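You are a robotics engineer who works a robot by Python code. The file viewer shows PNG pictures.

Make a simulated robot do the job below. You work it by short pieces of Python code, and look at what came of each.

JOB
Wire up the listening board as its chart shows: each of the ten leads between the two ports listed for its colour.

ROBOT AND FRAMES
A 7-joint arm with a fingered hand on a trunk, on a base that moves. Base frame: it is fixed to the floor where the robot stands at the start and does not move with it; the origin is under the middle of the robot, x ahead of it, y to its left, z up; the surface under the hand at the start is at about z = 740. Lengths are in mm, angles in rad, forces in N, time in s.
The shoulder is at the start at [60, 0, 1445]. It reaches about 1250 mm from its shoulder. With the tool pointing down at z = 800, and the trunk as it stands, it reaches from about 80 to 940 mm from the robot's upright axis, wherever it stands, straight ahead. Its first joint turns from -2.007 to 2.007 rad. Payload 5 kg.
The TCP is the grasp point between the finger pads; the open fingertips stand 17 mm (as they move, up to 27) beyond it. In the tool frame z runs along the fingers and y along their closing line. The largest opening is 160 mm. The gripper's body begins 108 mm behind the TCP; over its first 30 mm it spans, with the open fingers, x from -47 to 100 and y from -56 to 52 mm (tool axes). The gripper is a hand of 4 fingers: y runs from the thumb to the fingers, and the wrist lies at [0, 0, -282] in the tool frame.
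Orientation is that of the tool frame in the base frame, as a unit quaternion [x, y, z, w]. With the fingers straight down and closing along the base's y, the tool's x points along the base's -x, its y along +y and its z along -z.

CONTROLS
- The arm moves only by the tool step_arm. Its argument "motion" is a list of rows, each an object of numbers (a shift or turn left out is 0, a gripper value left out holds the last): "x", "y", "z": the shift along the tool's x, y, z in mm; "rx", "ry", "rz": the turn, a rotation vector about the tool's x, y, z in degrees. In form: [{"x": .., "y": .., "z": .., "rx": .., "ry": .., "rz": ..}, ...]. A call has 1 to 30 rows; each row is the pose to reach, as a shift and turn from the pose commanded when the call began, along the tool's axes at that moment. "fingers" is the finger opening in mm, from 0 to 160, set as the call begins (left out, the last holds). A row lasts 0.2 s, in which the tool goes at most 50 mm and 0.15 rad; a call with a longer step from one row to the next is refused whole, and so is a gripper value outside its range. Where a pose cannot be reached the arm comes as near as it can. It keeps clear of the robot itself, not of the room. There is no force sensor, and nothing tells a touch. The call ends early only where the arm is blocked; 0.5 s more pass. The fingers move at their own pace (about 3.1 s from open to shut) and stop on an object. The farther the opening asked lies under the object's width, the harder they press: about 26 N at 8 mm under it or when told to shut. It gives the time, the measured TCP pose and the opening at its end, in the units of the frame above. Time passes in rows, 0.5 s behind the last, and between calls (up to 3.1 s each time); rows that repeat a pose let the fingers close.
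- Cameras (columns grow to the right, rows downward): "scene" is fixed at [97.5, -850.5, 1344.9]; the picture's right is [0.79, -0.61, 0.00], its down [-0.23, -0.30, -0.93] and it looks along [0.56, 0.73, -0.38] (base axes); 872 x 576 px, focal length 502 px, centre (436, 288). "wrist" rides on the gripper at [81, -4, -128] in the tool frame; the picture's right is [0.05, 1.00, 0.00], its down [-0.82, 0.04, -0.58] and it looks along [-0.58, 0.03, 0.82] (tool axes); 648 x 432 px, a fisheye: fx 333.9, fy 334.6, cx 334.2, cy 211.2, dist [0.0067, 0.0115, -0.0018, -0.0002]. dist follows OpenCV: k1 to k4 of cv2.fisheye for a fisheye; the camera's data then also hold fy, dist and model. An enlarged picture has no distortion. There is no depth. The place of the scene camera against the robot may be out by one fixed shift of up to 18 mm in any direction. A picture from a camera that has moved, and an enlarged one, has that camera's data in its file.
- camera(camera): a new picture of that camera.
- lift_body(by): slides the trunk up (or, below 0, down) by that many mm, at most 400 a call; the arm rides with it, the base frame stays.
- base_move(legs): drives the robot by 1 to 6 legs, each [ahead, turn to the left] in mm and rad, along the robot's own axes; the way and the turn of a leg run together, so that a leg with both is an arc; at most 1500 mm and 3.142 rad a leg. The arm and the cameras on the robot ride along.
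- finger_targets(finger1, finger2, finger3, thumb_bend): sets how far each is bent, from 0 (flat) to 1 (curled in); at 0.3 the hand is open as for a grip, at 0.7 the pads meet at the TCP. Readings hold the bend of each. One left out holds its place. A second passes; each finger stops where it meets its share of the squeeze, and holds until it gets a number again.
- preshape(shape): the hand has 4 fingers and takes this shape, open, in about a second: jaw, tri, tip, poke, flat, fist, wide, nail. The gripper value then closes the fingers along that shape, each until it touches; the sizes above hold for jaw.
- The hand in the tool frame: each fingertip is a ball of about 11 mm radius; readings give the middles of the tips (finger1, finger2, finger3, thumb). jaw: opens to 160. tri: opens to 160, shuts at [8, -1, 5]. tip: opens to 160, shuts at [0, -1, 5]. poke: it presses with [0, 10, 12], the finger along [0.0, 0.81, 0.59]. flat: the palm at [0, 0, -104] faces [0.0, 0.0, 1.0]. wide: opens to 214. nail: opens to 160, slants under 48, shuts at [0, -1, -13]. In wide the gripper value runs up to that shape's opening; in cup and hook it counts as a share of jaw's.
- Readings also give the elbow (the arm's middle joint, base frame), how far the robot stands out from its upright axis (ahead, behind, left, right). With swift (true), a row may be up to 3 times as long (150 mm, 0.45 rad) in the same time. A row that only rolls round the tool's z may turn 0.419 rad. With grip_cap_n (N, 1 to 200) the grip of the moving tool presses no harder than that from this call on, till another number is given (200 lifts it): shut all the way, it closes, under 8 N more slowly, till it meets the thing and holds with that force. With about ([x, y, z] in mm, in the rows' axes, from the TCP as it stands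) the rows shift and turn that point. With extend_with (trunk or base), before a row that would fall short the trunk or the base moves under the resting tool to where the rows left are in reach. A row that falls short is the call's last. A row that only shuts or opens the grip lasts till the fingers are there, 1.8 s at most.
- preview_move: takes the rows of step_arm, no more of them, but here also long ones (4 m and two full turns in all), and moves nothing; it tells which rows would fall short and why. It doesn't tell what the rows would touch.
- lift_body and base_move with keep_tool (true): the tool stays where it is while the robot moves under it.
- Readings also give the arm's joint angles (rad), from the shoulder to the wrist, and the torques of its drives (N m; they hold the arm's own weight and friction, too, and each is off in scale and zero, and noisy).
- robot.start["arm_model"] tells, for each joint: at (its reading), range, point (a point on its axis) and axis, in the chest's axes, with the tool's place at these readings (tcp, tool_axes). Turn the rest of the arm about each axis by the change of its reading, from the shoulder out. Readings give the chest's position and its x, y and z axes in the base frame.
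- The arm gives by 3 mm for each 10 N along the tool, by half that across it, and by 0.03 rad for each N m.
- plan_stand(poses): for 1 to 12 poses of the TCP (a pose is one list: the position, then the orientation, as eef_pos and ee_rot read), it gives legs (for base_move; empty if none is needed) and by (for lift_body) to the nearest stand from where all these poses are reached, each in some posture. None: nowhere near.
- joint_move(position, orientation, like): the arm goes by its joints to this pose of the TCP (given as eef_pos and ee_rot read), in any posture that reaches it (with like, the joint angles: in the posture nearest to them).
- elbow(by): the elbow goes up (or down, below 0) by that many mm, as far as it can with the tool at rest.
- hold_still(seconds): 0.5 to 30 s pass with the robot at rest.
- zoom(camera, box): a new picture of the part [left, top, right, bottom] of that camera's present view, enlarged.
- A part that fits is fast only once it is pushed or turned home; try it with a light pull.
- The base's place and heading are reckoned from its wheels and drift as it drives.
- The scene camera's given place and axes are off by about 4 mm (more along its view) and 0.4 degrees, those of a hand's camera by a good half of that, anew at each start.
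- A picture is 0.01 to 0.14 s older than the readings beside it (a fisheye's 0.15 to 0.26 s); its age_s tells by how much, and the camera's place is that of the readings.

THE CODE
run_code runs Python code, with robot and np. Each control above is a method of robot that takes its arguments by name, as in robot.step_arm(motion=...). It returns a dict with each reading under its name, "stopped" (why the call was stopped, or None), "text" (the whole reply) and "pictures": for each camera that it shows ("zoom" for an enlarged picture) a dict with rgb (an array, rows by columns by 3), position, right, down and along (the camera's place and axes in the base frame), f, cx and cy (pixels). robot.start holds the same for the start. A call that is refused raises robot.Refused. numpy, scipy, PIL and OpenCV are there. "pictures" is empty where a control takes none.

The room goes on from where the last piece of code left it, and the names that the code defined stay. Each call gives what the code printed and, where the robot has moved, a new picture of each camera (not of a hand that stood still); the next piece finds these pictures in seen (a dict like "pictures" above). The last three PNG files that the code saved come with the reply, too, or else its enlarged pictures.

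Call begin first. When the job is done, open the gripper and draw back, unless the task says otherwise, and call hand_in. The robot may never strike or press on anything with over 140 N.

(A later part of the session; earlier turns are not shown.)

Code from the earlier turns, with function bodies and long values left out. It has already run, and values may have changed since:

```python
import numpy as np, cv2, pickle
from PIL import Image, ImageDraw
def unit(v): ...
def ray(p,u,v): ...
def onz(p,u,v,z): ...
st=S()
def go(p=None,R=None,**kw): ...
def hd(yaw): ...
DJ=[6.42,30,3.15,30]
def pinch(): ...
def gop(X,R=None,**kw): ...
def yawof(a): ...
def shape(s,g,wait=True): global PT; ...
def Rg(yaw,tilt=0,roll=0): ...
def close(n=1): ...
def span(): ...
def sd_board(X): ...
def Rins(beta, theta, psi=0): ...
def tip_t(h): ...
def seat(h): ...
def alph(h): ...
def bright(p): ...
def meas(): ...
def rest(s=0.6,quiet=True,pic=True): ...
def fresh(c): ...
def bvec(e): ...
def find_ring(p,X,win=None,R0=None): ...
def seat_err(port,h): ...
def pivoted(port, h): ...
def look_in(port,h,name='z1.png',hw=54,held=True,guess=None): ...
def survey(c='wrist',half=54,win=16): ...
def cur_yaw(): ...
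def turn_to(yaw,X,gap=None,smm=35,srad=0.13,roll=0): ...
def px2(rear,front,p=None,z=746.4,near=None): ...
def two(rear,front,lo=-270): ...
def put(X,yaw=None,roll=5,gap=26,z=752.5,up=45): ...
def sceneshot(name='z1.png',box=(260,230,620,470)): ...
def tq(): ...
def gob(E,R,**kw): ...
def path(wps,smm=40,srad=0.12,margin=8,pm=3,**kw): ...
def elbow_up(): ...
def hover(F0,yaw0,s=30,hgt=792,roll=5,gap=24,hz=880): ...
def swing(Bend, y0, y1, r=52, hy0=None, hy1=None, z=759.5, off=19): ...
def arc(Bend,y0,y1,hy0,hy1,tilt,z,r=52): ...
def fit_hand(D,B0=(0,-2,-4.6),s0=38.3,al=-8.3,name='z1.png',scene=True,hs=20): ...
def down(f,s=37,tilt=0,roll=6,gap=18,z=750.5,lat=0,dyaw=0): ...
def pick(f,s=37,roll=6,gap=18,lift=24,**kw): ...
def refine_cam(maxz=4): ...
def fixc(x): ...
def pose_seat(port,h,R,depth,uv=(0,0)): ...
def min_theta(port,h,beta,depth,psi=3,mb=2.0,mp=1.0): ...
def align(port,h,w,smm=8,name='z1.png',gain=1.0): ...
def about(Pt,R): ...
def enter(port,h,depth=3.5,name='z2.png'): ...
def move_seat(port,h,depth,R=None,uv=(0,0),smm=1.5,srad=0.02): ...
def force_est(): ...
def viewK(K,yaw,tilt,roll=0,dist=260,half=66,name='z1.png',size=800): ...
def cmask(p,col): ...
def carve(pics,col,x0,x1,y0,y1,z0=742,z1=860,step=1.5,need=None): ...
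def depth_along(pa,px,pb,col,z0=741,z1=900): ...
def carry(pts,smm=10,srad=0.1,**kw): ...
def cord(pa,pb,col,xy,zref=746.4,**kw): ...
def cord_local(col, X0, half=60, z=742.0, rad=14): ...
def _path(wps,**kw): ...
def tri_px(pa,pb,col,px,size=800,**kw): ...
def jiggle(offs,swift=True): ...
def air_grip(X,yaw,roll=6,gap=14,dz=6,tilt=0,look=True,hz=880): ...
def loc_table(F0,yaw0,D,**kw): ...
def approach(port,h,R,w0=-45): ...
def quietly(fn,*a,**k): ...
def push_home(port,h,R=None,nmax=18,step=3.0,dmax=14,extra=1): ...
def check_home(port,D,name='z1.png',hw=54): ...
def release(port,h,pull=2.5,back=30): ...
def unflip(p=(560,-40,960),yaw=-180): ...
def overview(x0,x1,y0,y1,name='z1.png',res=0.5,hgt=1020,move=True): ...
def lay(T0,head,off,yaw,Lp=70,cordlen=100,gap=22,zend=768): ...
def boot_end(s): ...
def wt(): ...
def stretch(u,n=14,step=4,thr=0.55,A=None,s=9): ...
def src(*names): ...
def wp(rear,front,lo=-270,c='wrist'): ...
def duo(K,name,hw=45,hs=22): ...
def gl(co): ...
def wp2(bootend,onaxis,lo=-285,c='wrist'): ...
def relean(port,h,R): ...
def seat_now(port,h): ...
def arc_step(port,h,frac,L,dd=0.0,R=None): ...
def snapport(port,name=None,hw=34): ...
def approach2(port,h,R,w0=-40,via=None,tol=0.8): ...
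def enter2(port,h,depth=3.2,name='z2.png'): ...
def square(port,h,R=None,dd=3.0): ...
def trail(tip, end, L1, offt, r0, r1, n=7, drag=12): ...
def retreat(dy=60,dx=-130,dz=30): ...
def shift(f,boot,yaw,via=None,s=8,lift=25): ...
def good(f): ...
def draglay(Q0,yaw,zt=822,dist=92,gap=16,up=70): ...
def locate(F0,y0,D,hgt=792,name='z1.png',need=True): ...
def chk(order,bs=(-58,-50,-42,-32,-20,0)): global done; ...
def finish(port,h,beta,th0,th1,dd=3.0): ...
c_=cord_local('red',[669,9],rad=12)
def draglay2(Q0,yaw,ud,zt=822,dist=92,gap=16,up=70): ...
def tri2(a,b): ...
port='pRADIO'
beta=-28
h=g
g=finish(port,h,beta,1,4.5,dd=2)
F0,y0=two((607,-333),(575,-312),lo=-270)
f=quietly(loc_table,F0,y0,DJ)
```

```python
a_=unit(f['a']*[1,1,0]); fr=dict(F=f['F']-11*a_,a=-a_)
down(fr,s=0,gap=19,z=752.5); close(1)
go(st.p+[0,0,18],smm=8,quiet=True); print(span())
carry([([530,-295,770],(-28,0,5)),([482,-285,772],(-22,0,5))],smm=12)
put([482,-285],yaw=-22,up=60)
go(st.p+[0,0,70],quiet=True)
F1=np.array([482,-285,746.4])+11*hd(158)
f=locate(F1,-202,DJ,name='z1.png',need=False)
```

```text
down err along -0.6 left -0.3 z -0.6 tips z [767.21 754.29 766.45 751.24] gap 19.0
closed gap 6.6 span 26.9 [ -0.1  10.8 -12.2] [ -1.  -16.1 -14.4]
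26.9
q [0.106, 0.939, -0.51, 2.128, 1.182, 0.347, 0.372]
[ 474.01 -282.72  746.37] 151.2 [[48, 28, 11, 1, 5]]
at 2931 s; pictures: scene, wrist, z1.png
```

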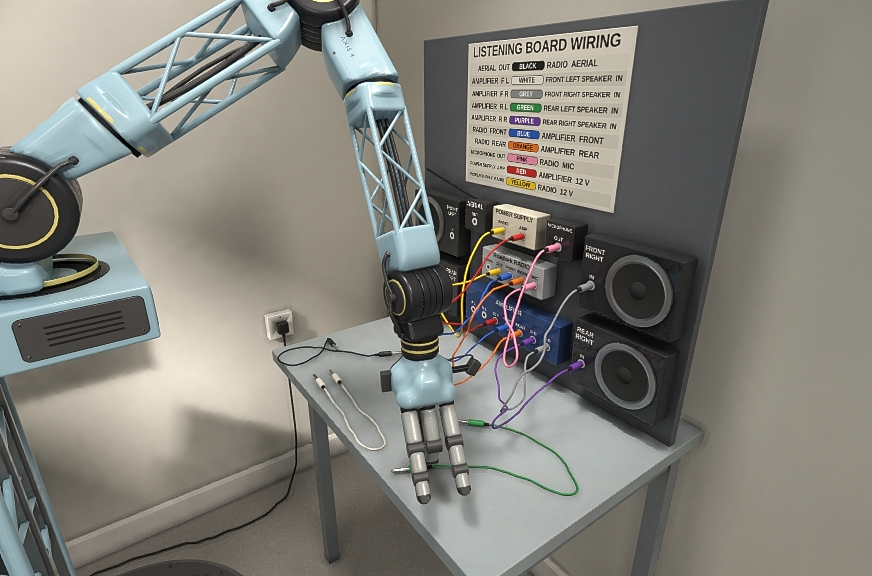

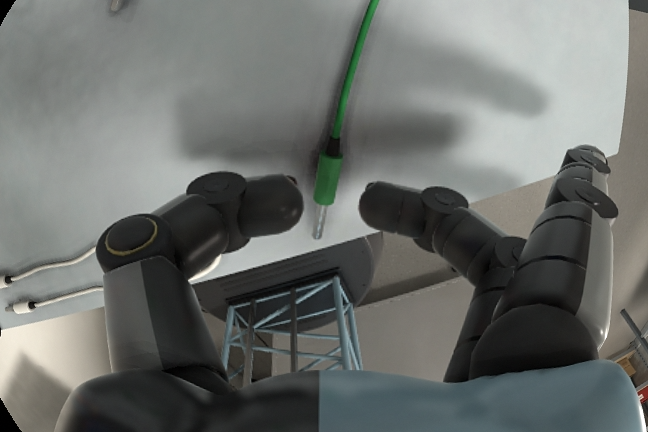

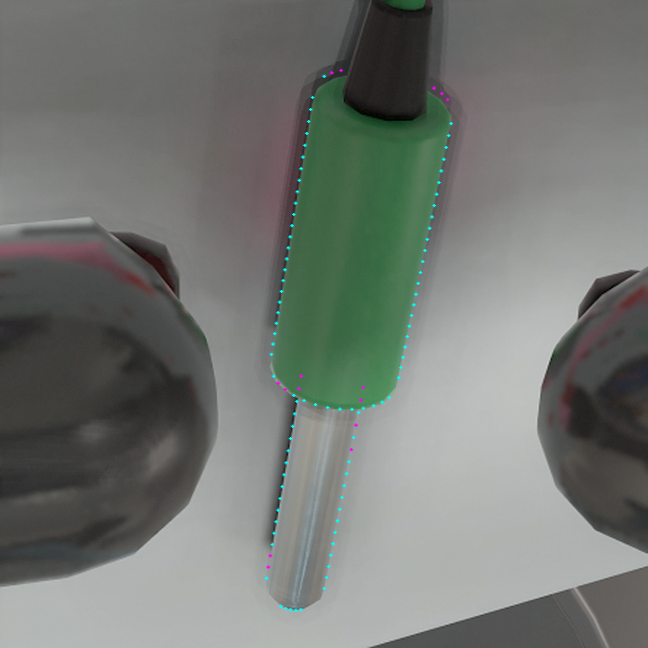

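```python
pick(f,s=37,gap=18)
carry([([490,-290,860],(-205,0,0)),([480,-285,980],(-200,0,0)),([480,-280,1100],(-190,0,0))],smm=15,srad=0.1); rest(1.0)
print(span(),st.last['joint angles'])
sceneshot('z2.png',[380,280,660,500])
```

```text
down err along 1.1 left 1.4 z 0.8 tips z [767.13 753.58 766.45 751.92] gap 18.3
closed gap 0.5 span 22.7 [  0.2   7.6 -12. ] [  0.2 -15.1 -15.3]
span 22.5
21.1 [-0.286, 0.419, -1.038, 2.162, 0.497, 0.826, 0.679]
at 2946 s; pictures: scene, wrist, z2.png
```

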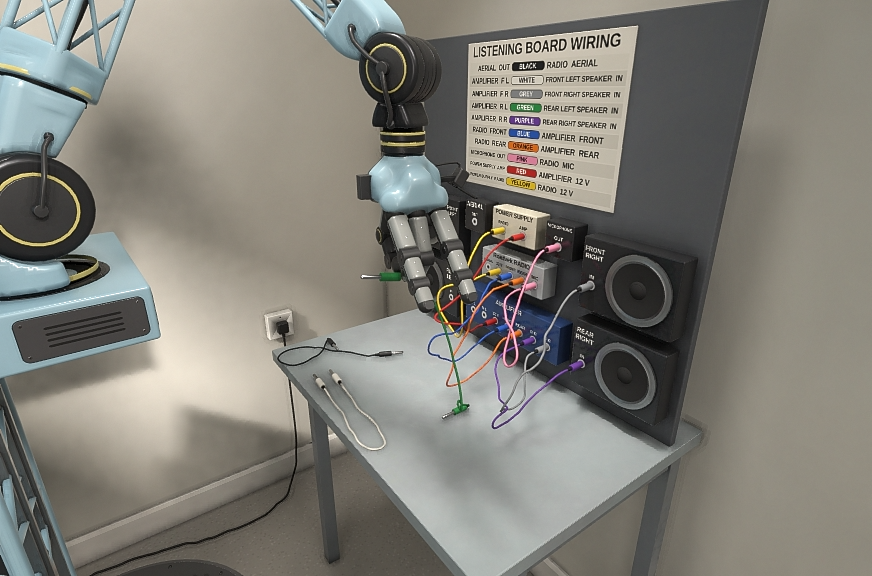

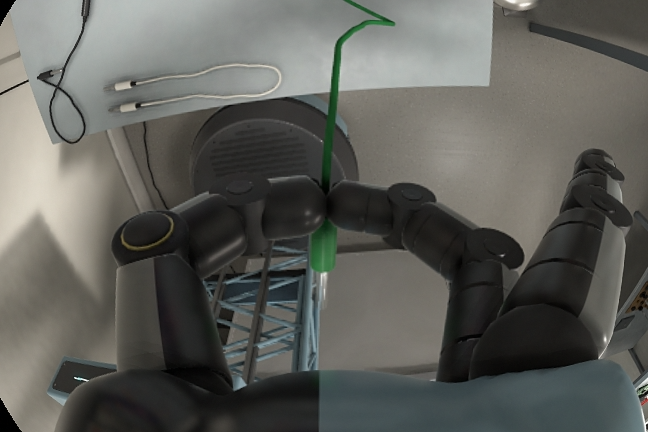

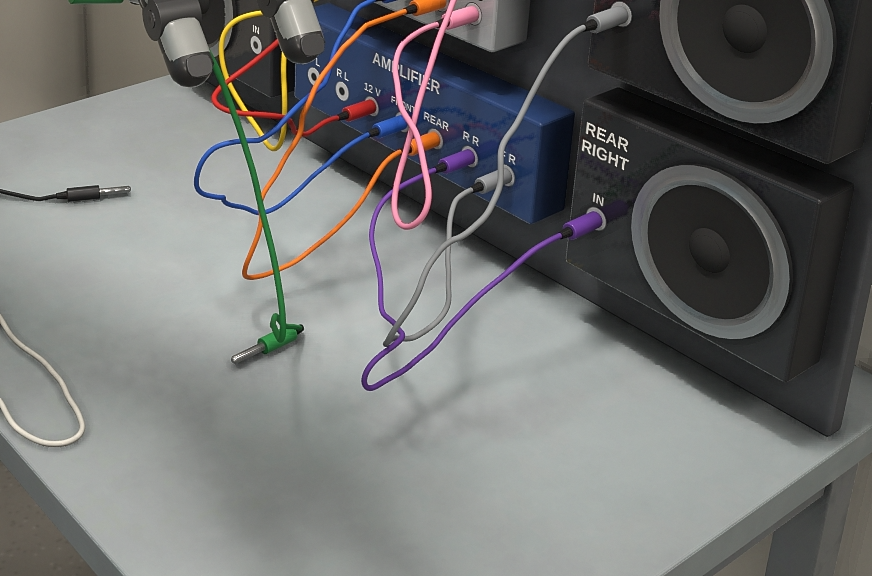

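```python
carry([([500,-260,1200],(-180,0,0)),([520,-230,1290],(-160,0,0)),([530,-200,1370],(-130,0,0))],smm=14,srad=0.1); rest(2.0)
print(span(),st.last['joint angles'],pinch())
```

```text
19.7 [-0.574, 0.035, -1.005, 1.792, 0.033, 1.335, 0.257] [ 528.64 -201.28 1367.82]
at 2952 s; pictures: scene, wrist
```

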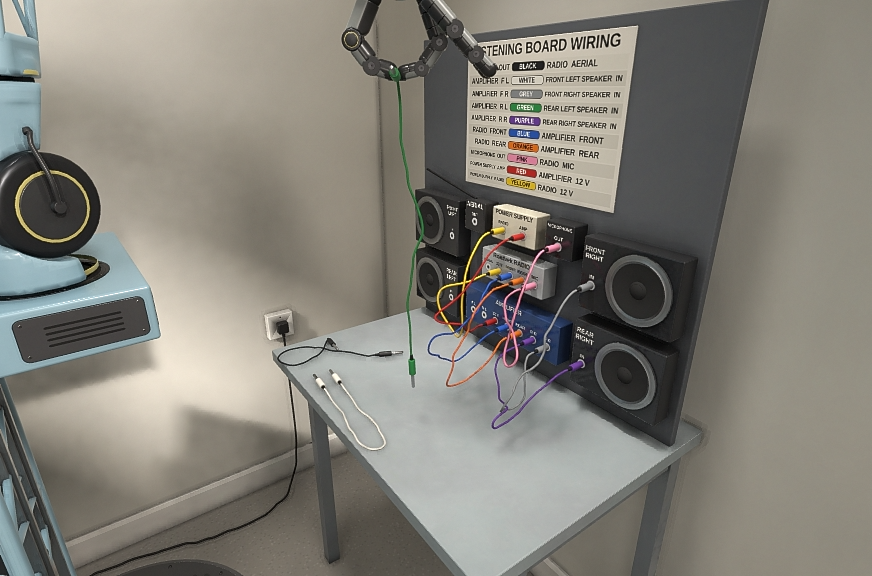

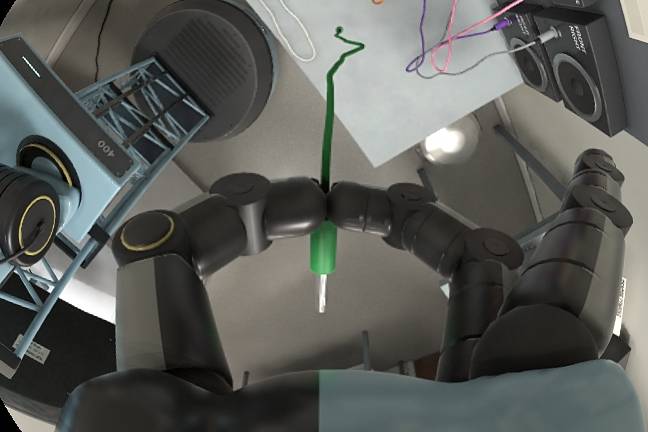

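```python
carry([([510,-100,1375],(-110,0,0)),([540,40,1375],(-80,0,0)),([640,140,1370],(-55,0,0)),([700,170,1345],(-45,0,0))],smm=16,srad=0.1); rest(2.5)
h=fit_hand(DJ)
```

```text
seat [-3.3  -3.02] s 41.0 alpha -10.4 side 0.8 [[28, 31, 13, 0, 0], [47, 35, 6, 6, 5]] span 19.7
at 2963 s; pictures: scene, wrist, z1.png
```

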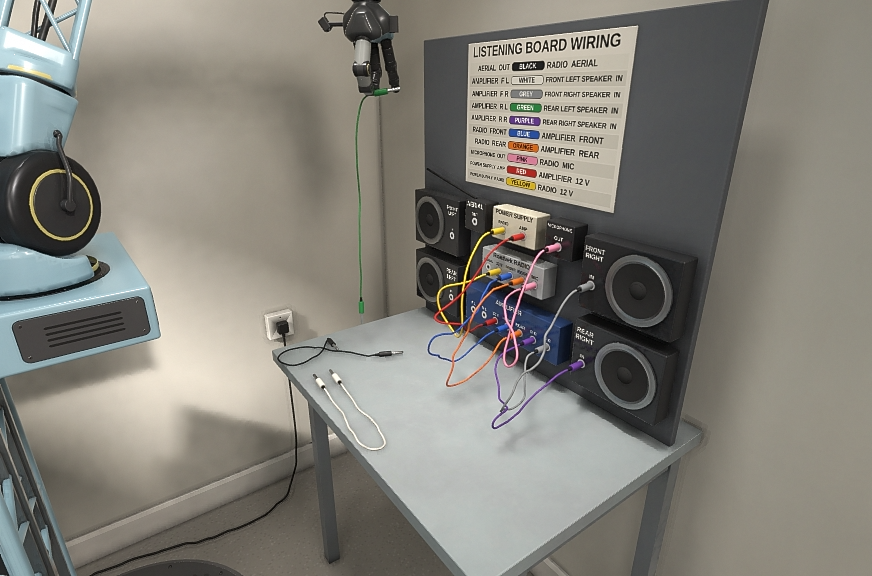

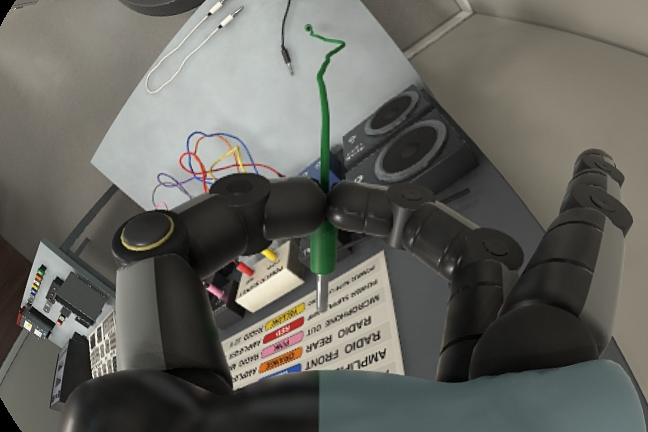

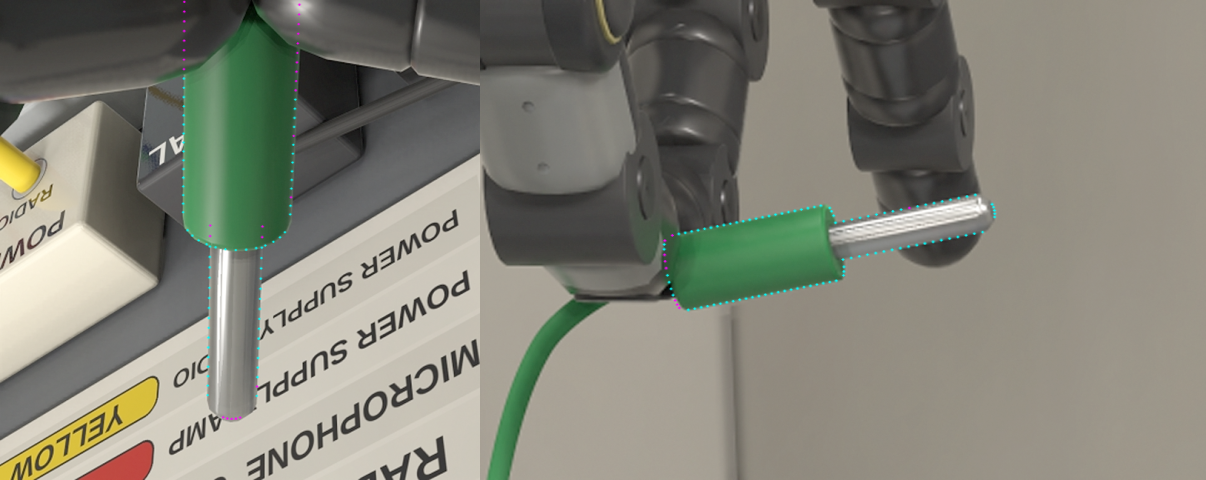

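```python
T=tri2(ray(seen['scene'],362,324),ray(seen['wrist'],309,28)); print(T, st.R.T@(T-pinch()))
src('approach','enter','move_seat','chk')
port='aRL'
for beta in (-20,-32,-42):
    print(beta,[min_theta(port,h,beta,d) for d in (5,15,30)])
```

```text
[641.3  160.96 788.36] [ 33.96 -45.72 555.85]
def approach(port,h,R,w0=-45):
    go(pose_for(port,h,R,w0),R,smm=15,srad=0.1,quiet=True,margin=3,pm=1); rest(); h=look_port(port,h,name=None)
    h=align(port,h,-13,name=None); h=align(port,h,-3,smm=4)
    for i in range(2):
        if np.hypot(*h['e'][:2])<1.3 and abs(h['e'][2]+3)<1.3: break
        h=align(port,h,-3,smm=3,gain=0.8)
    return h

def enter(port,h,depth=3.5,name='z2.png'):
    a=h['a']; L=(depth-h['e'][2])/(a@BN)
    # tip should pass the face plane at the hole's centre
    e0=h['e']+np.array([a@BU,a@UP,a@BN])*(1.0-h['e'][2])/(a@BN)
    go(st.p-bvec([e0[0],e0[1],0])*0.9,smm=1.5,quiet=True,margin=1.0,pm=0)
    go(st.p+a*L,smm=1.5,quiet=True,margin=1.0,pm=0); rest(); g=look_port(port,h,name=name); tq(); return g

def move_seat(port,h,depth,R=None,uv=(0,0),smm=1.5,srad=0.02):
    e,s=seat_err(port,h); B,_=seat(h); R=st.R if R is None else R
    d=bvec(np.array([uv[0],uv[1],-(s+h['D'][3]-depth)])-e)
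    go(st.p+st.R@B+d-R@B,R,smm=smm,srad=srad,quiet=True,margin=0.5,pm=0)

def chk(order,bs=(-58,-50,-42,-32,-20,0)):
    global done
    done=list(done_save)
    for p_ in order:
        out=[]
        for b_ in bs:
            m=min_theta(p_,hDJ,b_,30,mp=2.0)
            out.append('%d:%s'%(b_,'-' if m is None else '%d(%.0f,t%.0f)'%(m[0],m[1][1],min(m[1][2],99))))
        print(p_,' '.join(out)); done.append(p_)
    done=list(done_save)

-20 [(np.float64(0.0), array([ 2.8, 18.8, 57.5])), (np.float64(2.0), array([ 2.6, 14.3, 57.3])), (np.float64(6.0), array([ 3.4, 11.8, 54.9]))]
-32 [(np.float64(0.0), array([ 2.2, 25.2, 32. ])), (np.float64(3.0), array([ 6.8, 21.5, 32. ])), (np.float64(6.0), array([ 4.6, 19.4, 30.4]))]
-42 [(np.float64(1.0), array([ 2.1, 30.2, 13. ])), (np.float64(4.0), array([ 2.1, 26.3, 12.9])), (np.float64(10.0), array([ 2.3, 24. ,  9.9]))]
at 2963 s; pictures: none, as the robot has not moved
```

```python
trail((725,222),(690,-5,1020),556,np.array([34,-46,0]),(-15,0,0),(-30,-5,-15))
h=fit_hand(DJ,s0=40.5,B0=(0,-3,-3.3))
```

```text
seat [-3.  -4.4] s 40.5 alpha -12.3 side 0.1 [[34, 30, 13, 0, 5], [40, 36, 13, 3, 3]] span 19.7
at 2978 s; pictures: scene, wrist, z1.png
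```

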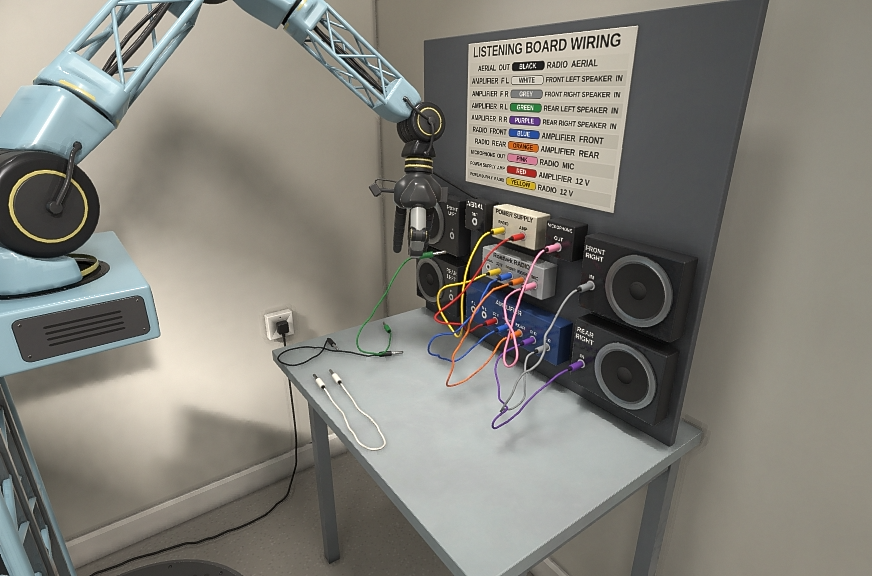

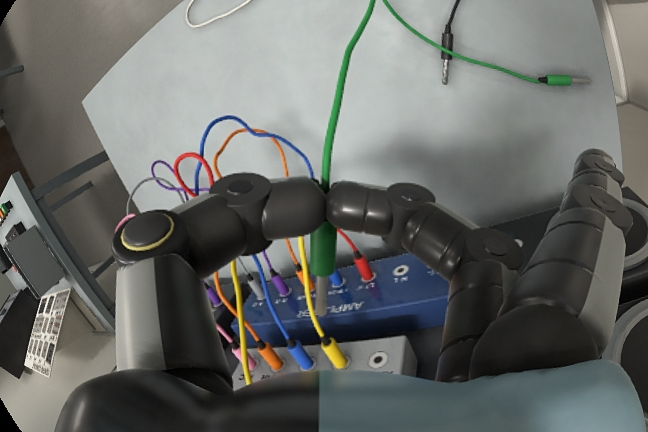

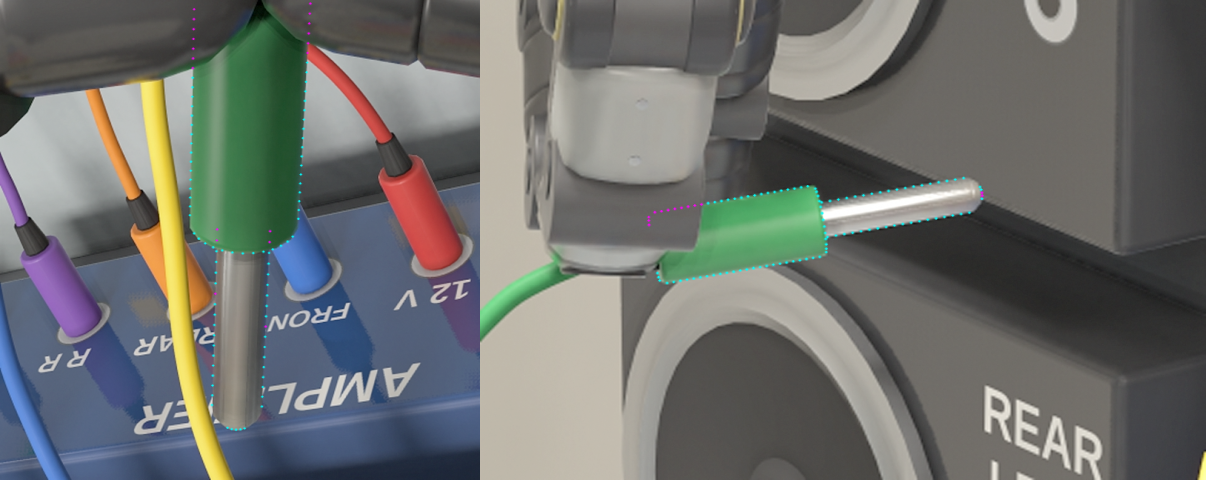

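```python
beta=-30
elbow_up()
carry([([700,50,920],(-15,-3,-22))],smm=15)
h=approach2(port,h,Rins(beta,1,3),w0=-25,via=(-70,15,-30))
g=enter2(port,h,depth=4.2)
```

```text
ring 17.66/120 tip-port u,v,w [  1.54  -2.45 -28.24] axis u,v deg [-8.34 10.32] | seat [-2.95 -4.39] s 40.3 alpha -12.0 side -0.8 shift [-0.07  0.42 -0.72] [[26, 23, 13, 0, 5]] span 19.7
ring 17.79/108 tip-port u,v,w [ -0.14   0.66 -11.73] axis u,v deg [-8.25 10.23] | seat [-2.93 -4.38] s 40.3 alpha -11.9 side -0.8 shift [0.64 0.23 0.05] [[33, 27, 13, 0, 5]] span 19.7
ring 17.70/106 tip-port u,v,w [ 0.77 -0.17 -2.86] axis u,v deg [-8.26 10.14] | seat [-2.91 -4.38] s 40.3 alpha -11.9 side -0.8 shift [ 0.05  0.44 -0.39] [[34, 31, 12, 0, 5]] span 19.7
ring 17.80/105 tip-port u,v,w [-0.81  1.07  4.42] axis u,v deg [-8.17 10.37] | seat [-2.93 -4.39] s 40.4 alpha -12.0 side -1.0 shift [0.62 0.47 0.08] [[34, 28, 13, 0, 0]] span 19.7
wrist torque change 0.1 clear 6.1
at 2994 s; pictures: scene, wrist, z1.png, z2.png
```

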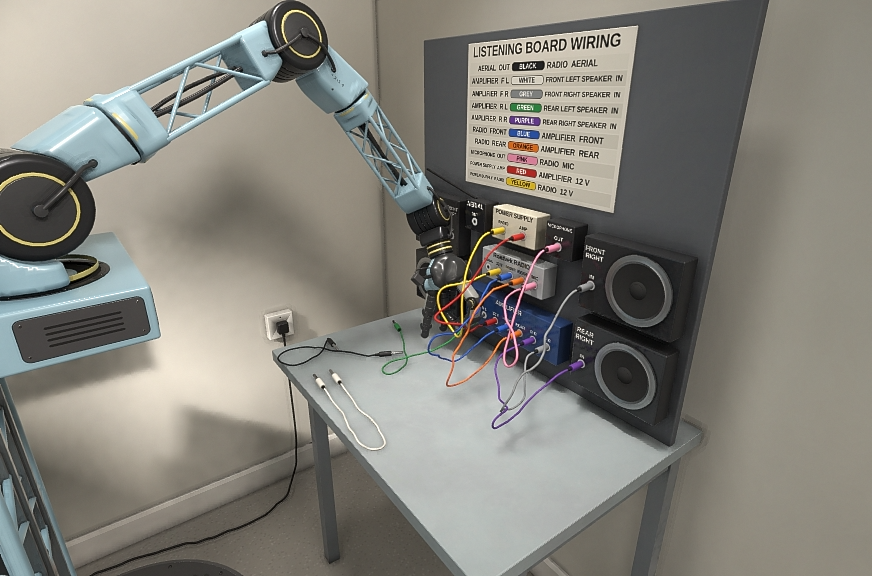

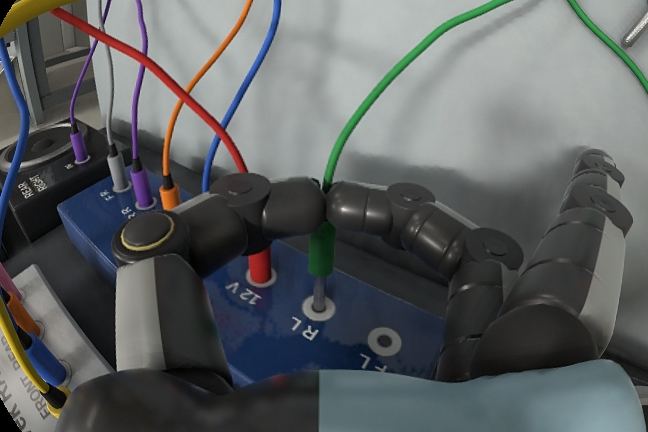

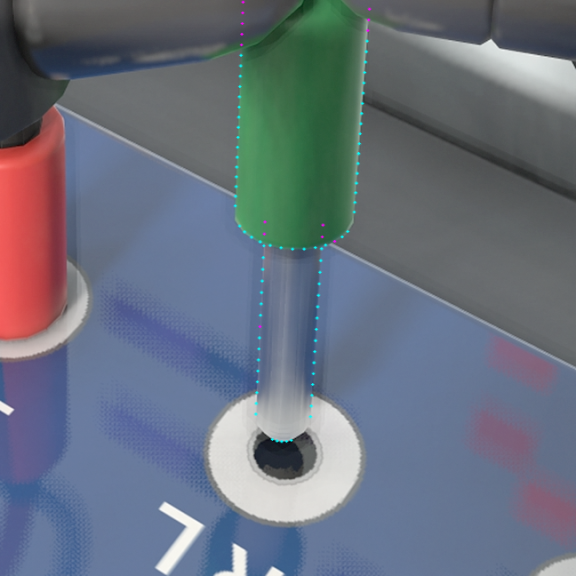

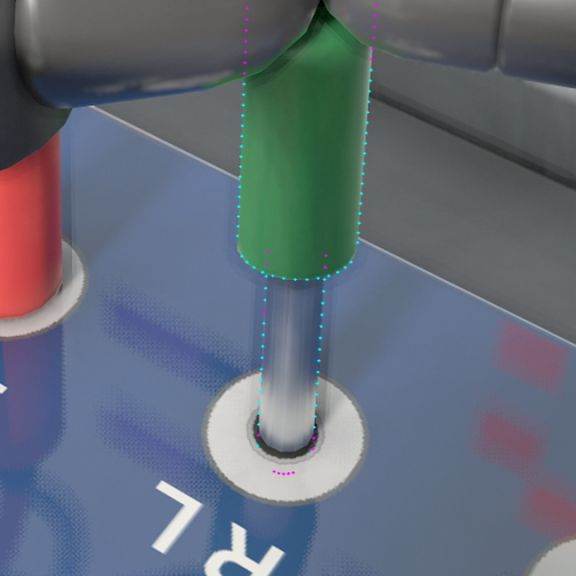

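```python
h=g; g=finish(port,h,beta,3,8.5,dd=3)
```

```text
seat [  7.14  -8.13 -64.1 ] clear 14.6 [-0.29, -44.37, -3.48, -8.63, -0.73, 0.54, -0.18] defl [-2.34 -0.8  -2.88] span 19.7
seat [  3.65  -3.84 -63.37] clear 14.0 [0.25, -45.55, -3.87, -9.12, -0.85, 0.49, -0.18] defl [-1.96 -0.88 -2.66] span 21.3
seat [ -0.08   0.03 -62.51] clear 12.9 [-1.23, -45.47, -3.66, -8.94, -0.7, 0.39, -0.18] defl [-1.9  -0.81 -2.63] span 21.3
ring 106 body gap 21.7 axis u,v deg [0.26 0.19] seat u,v,w [ -0.18  -0.58 -62.59] s 40.9 [[30, 0, 11, 0, 0]] span 21.3
start gap 20.9 axis [ 0.58 -0.77] [[28, 0, 12, 0, 0]]
gap 19.1 give 1.2 seat [  0.36  -0.31 -60.47] tq 0.2 clear [23.9 22.3] inl [28, 13] span 21.3
gap 15.7 give -0.0 seat [  0.16  -1.22 -56.23] tq 0.6 clear [21.1 18.6] inl [26, 12] span 21.3
gap 12.9 give 0.0 seat [ -0.03  -0.33 -53.3 ] tq 0.8 clear [18.8 18.2] inl [26, 13] span 21.3
gap 12.0 give 0.7 seat [  0.69   0.38 -51.02] tq 0.9 clear [17.3 18.2] inl [26, 12] span 22.4
gap 11.0 give 2.2 seat [  0.22   0.49 -49.45] tq 1.6 clear [15.5 17.4] inl [24, 11] span 23.6
gap 9.6 give 3.1 seat [  0.58   0.03 -47.55] tq 2.9 clear [15.2 17.1] inl [24, 11] span 23.6
gap 6.2 give 3.0 seat [  0.28   0.42 -44.39] tq 2.8 clear [11.9 17.5] inl [25, 11] span 23.6
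gap 3.7 give 3.0 seat [  0.48  -0.32 -41.4 ] tq 2.8 clear [ 9.1 16.7] inl [25, 7] span 23.6
gap 2.5 give 5.1 seat [ -0.1    0.81 -40.52] tq 3.5 clear [ 8.3 16.9] inl [24, 13] span 23.6
gap -0.4 give 4.7 seat [ -0.12   0.1  -37.24] tq 3.9 clear [ 4.8 17.6] inl [22, 9] span 22.8
gap -0.2 give 7.2 seat [ -0.39   0.15 -37.7 ] tq 5.2 clear [ 5.1 16.8] inl [23, 9] span 22.8
light pull: tq 1.2 gap 0.3
aRL ring 81 gap -0.01 [[41, 0, 10, 1, 0]]
['sRR', 'aFR', 'aRR', 'sFR', 'rMIC', 'MIC', 'aREAR', 'rREAR', 'aFRONT', 'rFRONT', 'a12', 'pAMP', 'r12', 'pRADIO', 'aRL']
at 3024 s; pictures: scene, wrist, z3.png, z1.png
```

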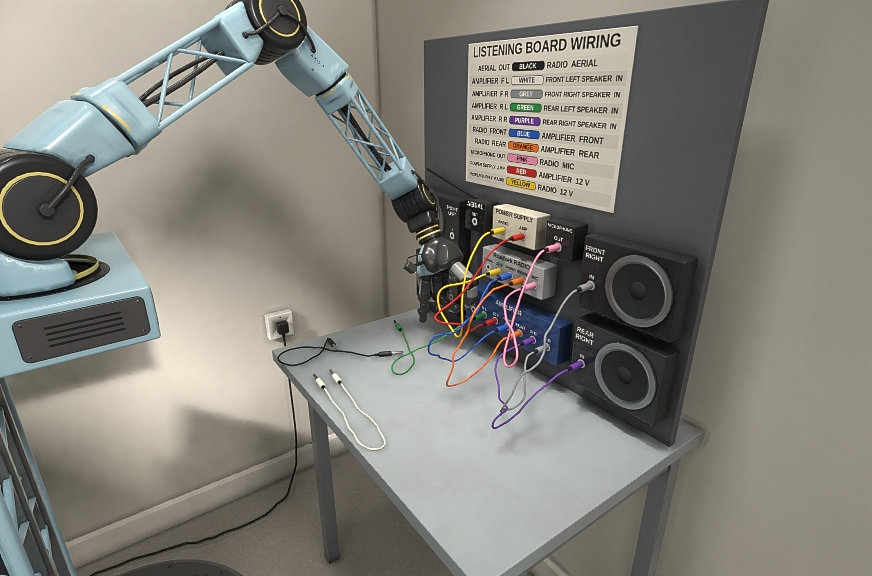

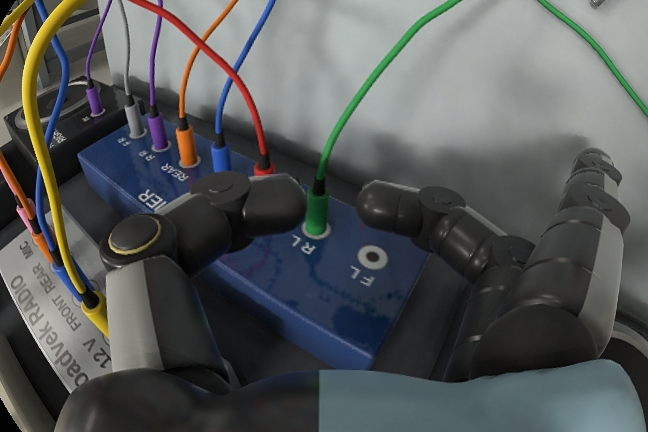

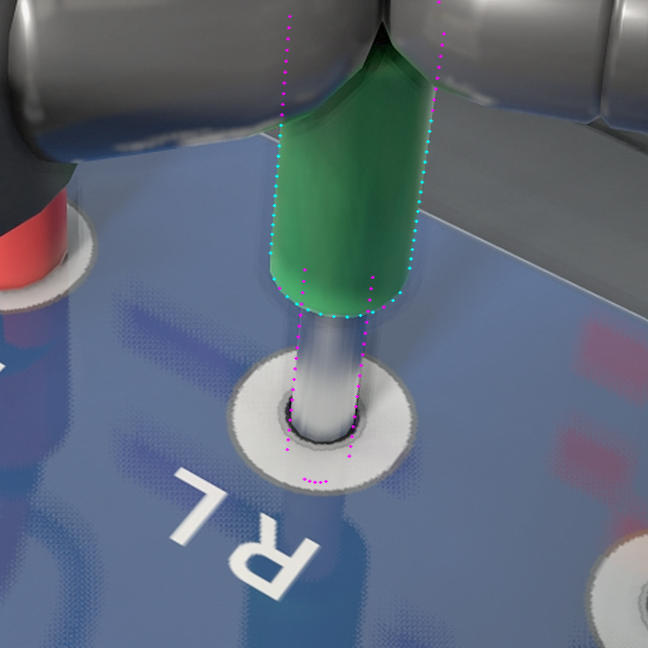

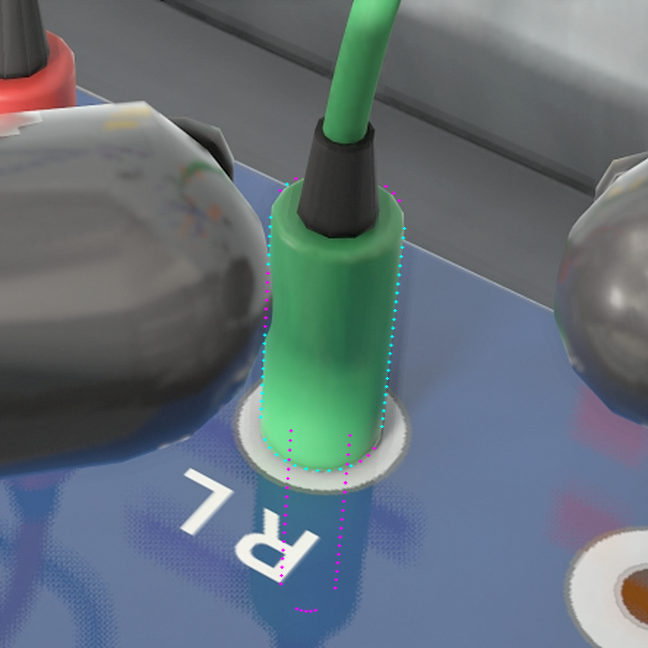

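```python
retreat(dy=70,dx=-120)
go(st.p+[-30,0,60],quiet=True)
z=overview(430,800,-130,260,hgt=1020)
```

```text
at 3038 s; pictures: scene, wrist, z1.png
```

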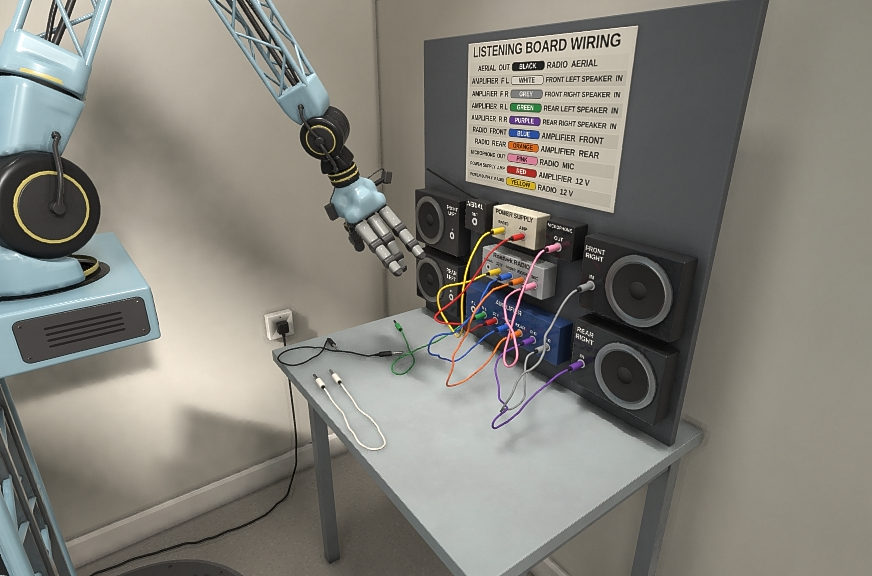

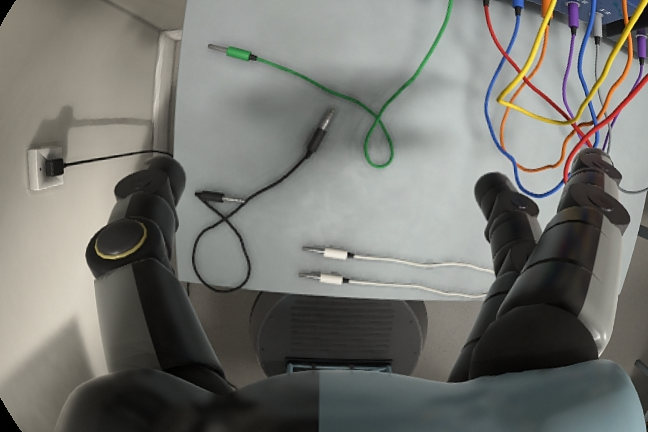

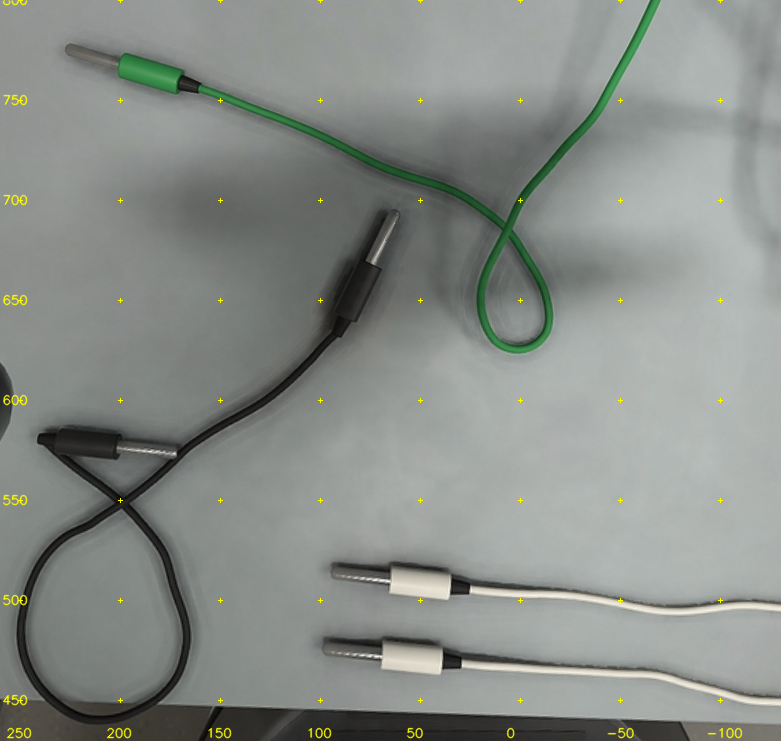

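```python
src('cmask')
shape('nail',None)
hover(np.array([503,-20,742.]),-273,s=0,hgt=800,hz=900)
c_=cord_local('white',[503,-20],rad=12)
Image.fromarray(c_['im']).save('z1.png')
```

```text
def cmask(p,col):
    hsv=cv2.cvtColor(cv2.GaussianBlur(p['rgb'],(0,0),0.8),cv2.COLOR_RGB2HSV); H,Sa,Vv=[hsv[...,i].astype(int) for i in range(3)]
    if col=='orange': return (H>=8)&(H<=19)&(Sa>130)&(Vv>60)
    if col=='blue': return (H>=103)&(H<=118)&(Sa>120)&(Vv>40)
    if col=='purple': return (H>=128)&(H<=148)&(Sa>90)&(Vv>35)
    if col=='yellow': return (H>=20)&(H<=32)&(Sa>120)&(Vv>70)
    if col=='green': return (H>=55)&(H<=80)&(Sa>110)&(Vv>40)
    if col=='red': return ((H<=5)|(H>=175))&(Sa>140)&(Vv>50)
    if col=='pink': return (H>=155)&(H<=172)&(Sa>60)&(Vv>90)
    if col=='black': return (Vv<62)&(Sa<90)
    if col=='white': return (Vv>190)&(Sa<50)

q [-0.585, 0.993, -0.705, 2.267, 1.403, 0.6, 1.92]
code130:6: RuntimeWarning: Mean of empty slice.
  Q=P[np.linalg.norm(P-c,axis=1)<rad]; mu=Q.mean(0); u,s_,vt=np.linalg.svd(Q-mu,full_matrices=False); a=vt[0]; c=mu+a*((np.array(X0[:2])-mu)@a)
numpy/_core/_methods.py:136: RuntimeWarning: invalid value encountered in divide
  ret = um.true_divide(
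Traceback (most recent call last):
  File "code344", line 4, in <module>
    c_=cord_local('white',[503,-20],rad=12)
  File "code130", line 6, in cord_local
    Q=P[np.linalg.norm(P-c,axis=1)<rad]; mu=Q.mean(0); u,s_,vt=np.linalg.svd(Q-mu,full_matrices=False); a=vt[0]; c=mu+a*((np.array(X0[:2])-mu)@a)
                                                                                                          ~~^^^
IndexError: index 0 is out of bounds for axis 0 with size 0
at 3045 s; pictures: scene, wrist, 4532_zoom.png
```

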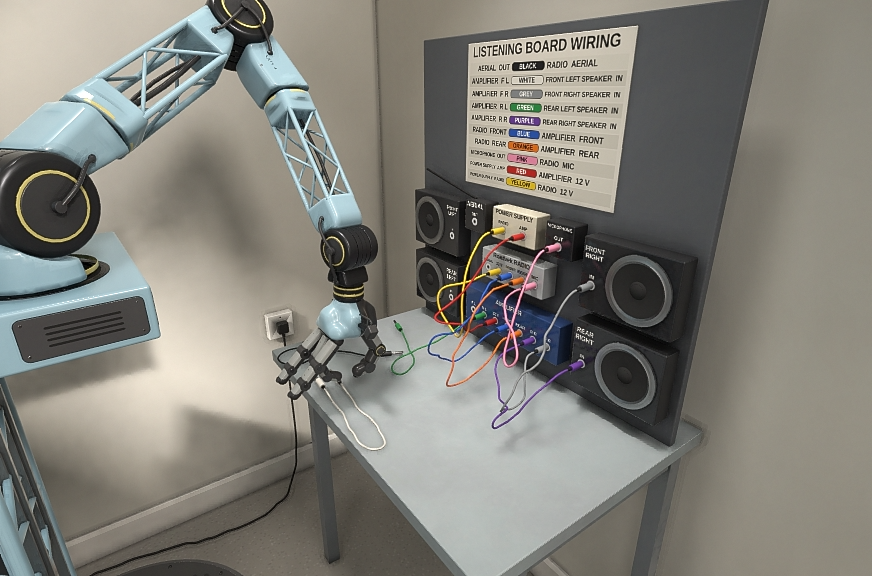

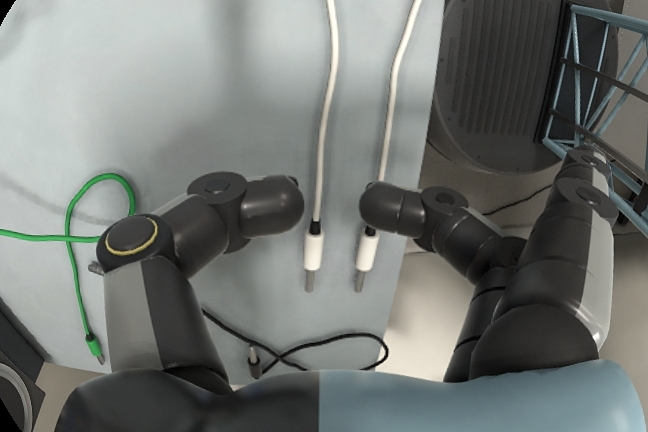

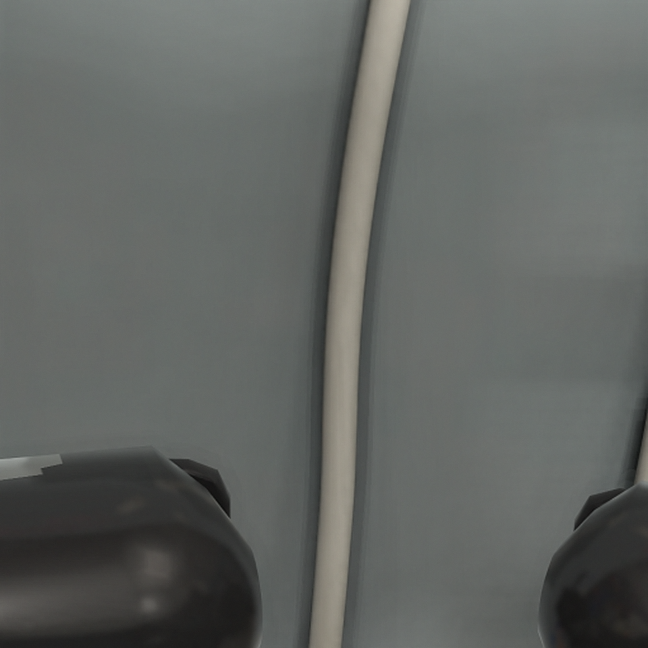

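```python
p=seen['wrist']; A=onz(p,325,118,742); B=onz(p,320,165,742); print(A,B,yawof(B-A))
a_=unit(B-A); c_=dict(F=A+a_*((np.array([503,-15,742])-A)@a_),a=a_); print(c_)
down(c_,s=0,gap=12,z=750.3); close(2)
go(st.p+[0,0,7],smm=4,quiet=True); print(span())
X=pinch(); carry([([X[0]+14,X[1]-35,757],(-268,0,6)),([X[0]+24,X[1]-72,756],(-266,0,6))],smm=8)
go(fingers=16,quiet=True); go(st.p+[0,0,60],smm=15,quiet=True); rest()
```

```text
[499.73 -41.92 742.  ] [503.09 -13.58 742.  ] 83.23782527885609
{'F': array([502.92, -14.99, 742.  ]), 'a': array([0.12, 0.99, 0.  ])}
down err along -0.3 left -0.4 z 0.9 tips z [764.23 752.89 767.02 751.61] gap 11.9
closed gap 0.0 span 18.5 [  0.2   7.5 -11.4] [  0.4 -11.  -13.7]
18.2
at 3058 s; pictures: scene, wrist
```

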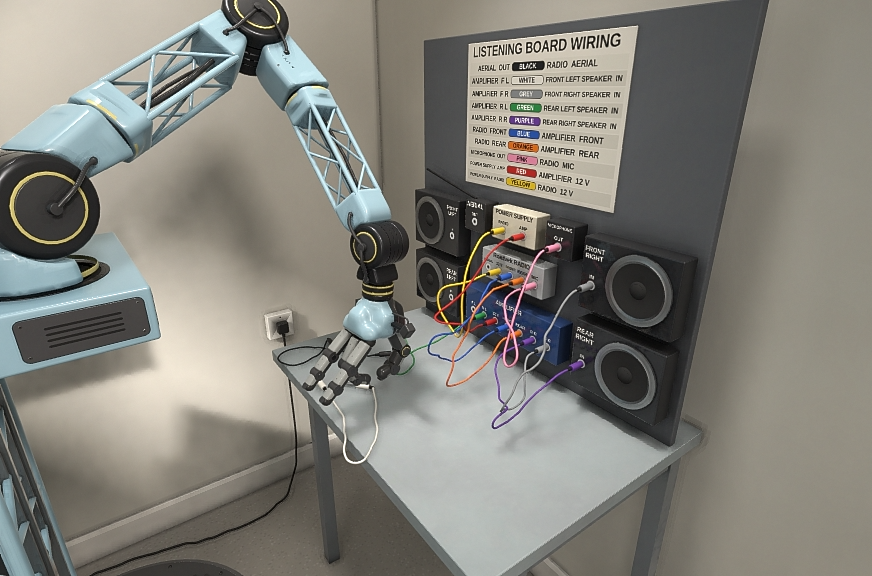

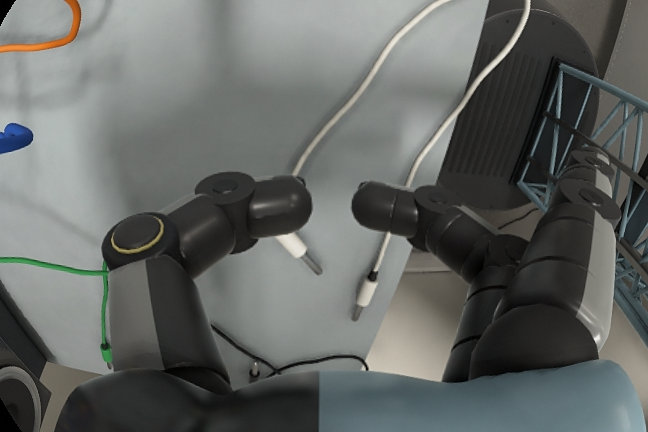

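```python
p=seen['wrist']; A=onz(p,284,236,746.4); B=onz(p,303,253,746.4); T=onz(p,321,273,746.4); print(A,B,T,yawof(T-A))
F0=B; y0=yawof(T-A)-360
f=locate(F0,y0,DJ,name='z1.png',need=False)
```

```text
[544.23 -18.11 746.4 ] [529.81  -2.42 746.4 ] [514.46  18.42 746.4 ] 129.18668513122708
q [-0.536, 0.984, -0.641, 2.171, 1.251, 0.503, 1.354]
[531.93   0.74 746.39] 126.9 [[44, 19, 12, 0, 5]]
at 3063 s; pictures: scene, wrist, z1.png
```

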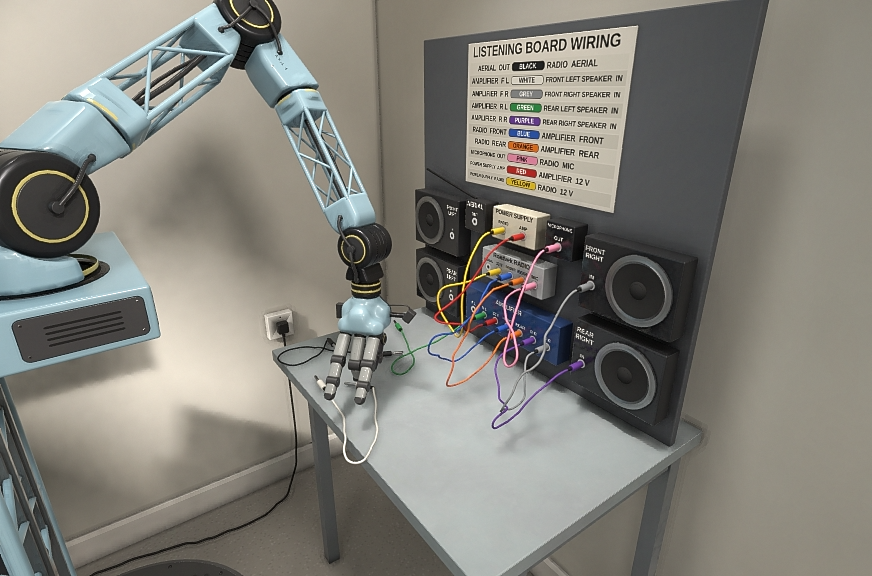

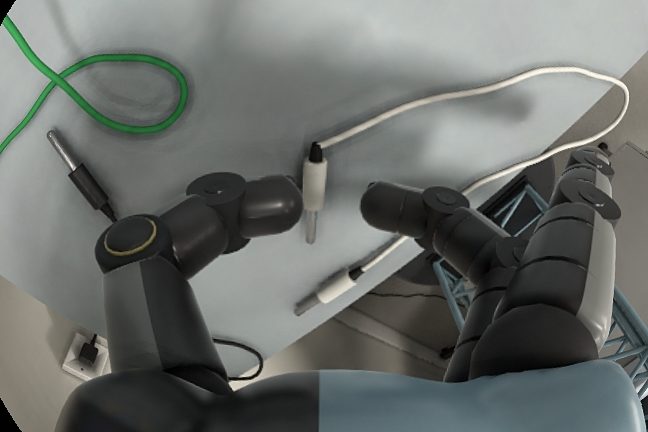

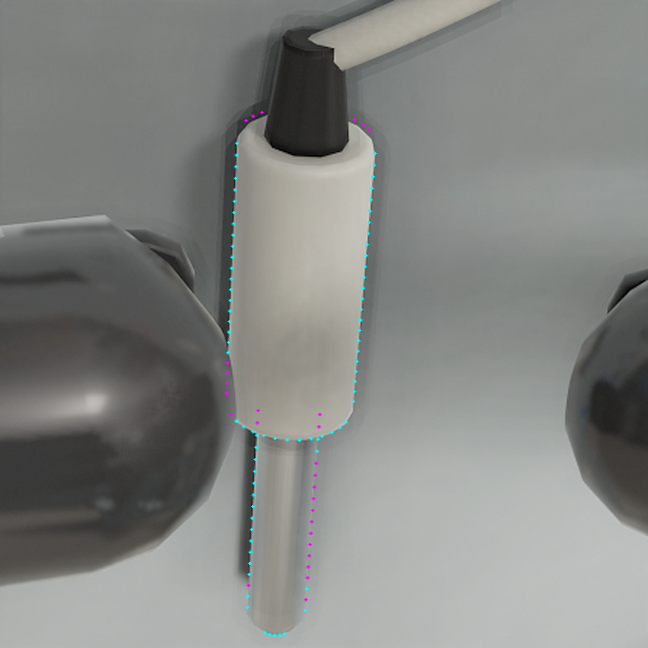

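```python
down(f,s=8,gap=19,z=752.5); close(1)
go(st.p+[0,0,25],smm=8,quiet=True); print(span())
Xb=np.array([546,3,0])+32*hd(-293)
carry([([548,15,780],(-263,0,5)),(Xb+[0,0,780],(-293,0,5))],smm=12); print(st.last['joint angles'])
put(Xb[:2],yaw=-293,up=40)
F1=np.array([546,3,746.4])+40*hd(-293)
f=locate(F1,-293,DJ,name='z1.png',need=False)
```

```text
down err along -0.5 left -1.1 z -0.9 tips z [763.49 754.01 767.64 751.13] gap 18.8
closed gap 7.3 span 29.2 [  0.3  12.9 -12.2] [ -0.1 -16.3 -13.8]
29.2
[-0.668, 1.068, -0.724, 2.128, 1.368, 0.688, 2.443]
q [-0.639, 1.045, -0.733, 2.154, 1.361, 0.682, 2.398]
[563.66  35.76 746.37] 64.0 [[48, 30, 13, 0, 1]]
at 3081 s; pictures: scene, wrist, z1.png
```

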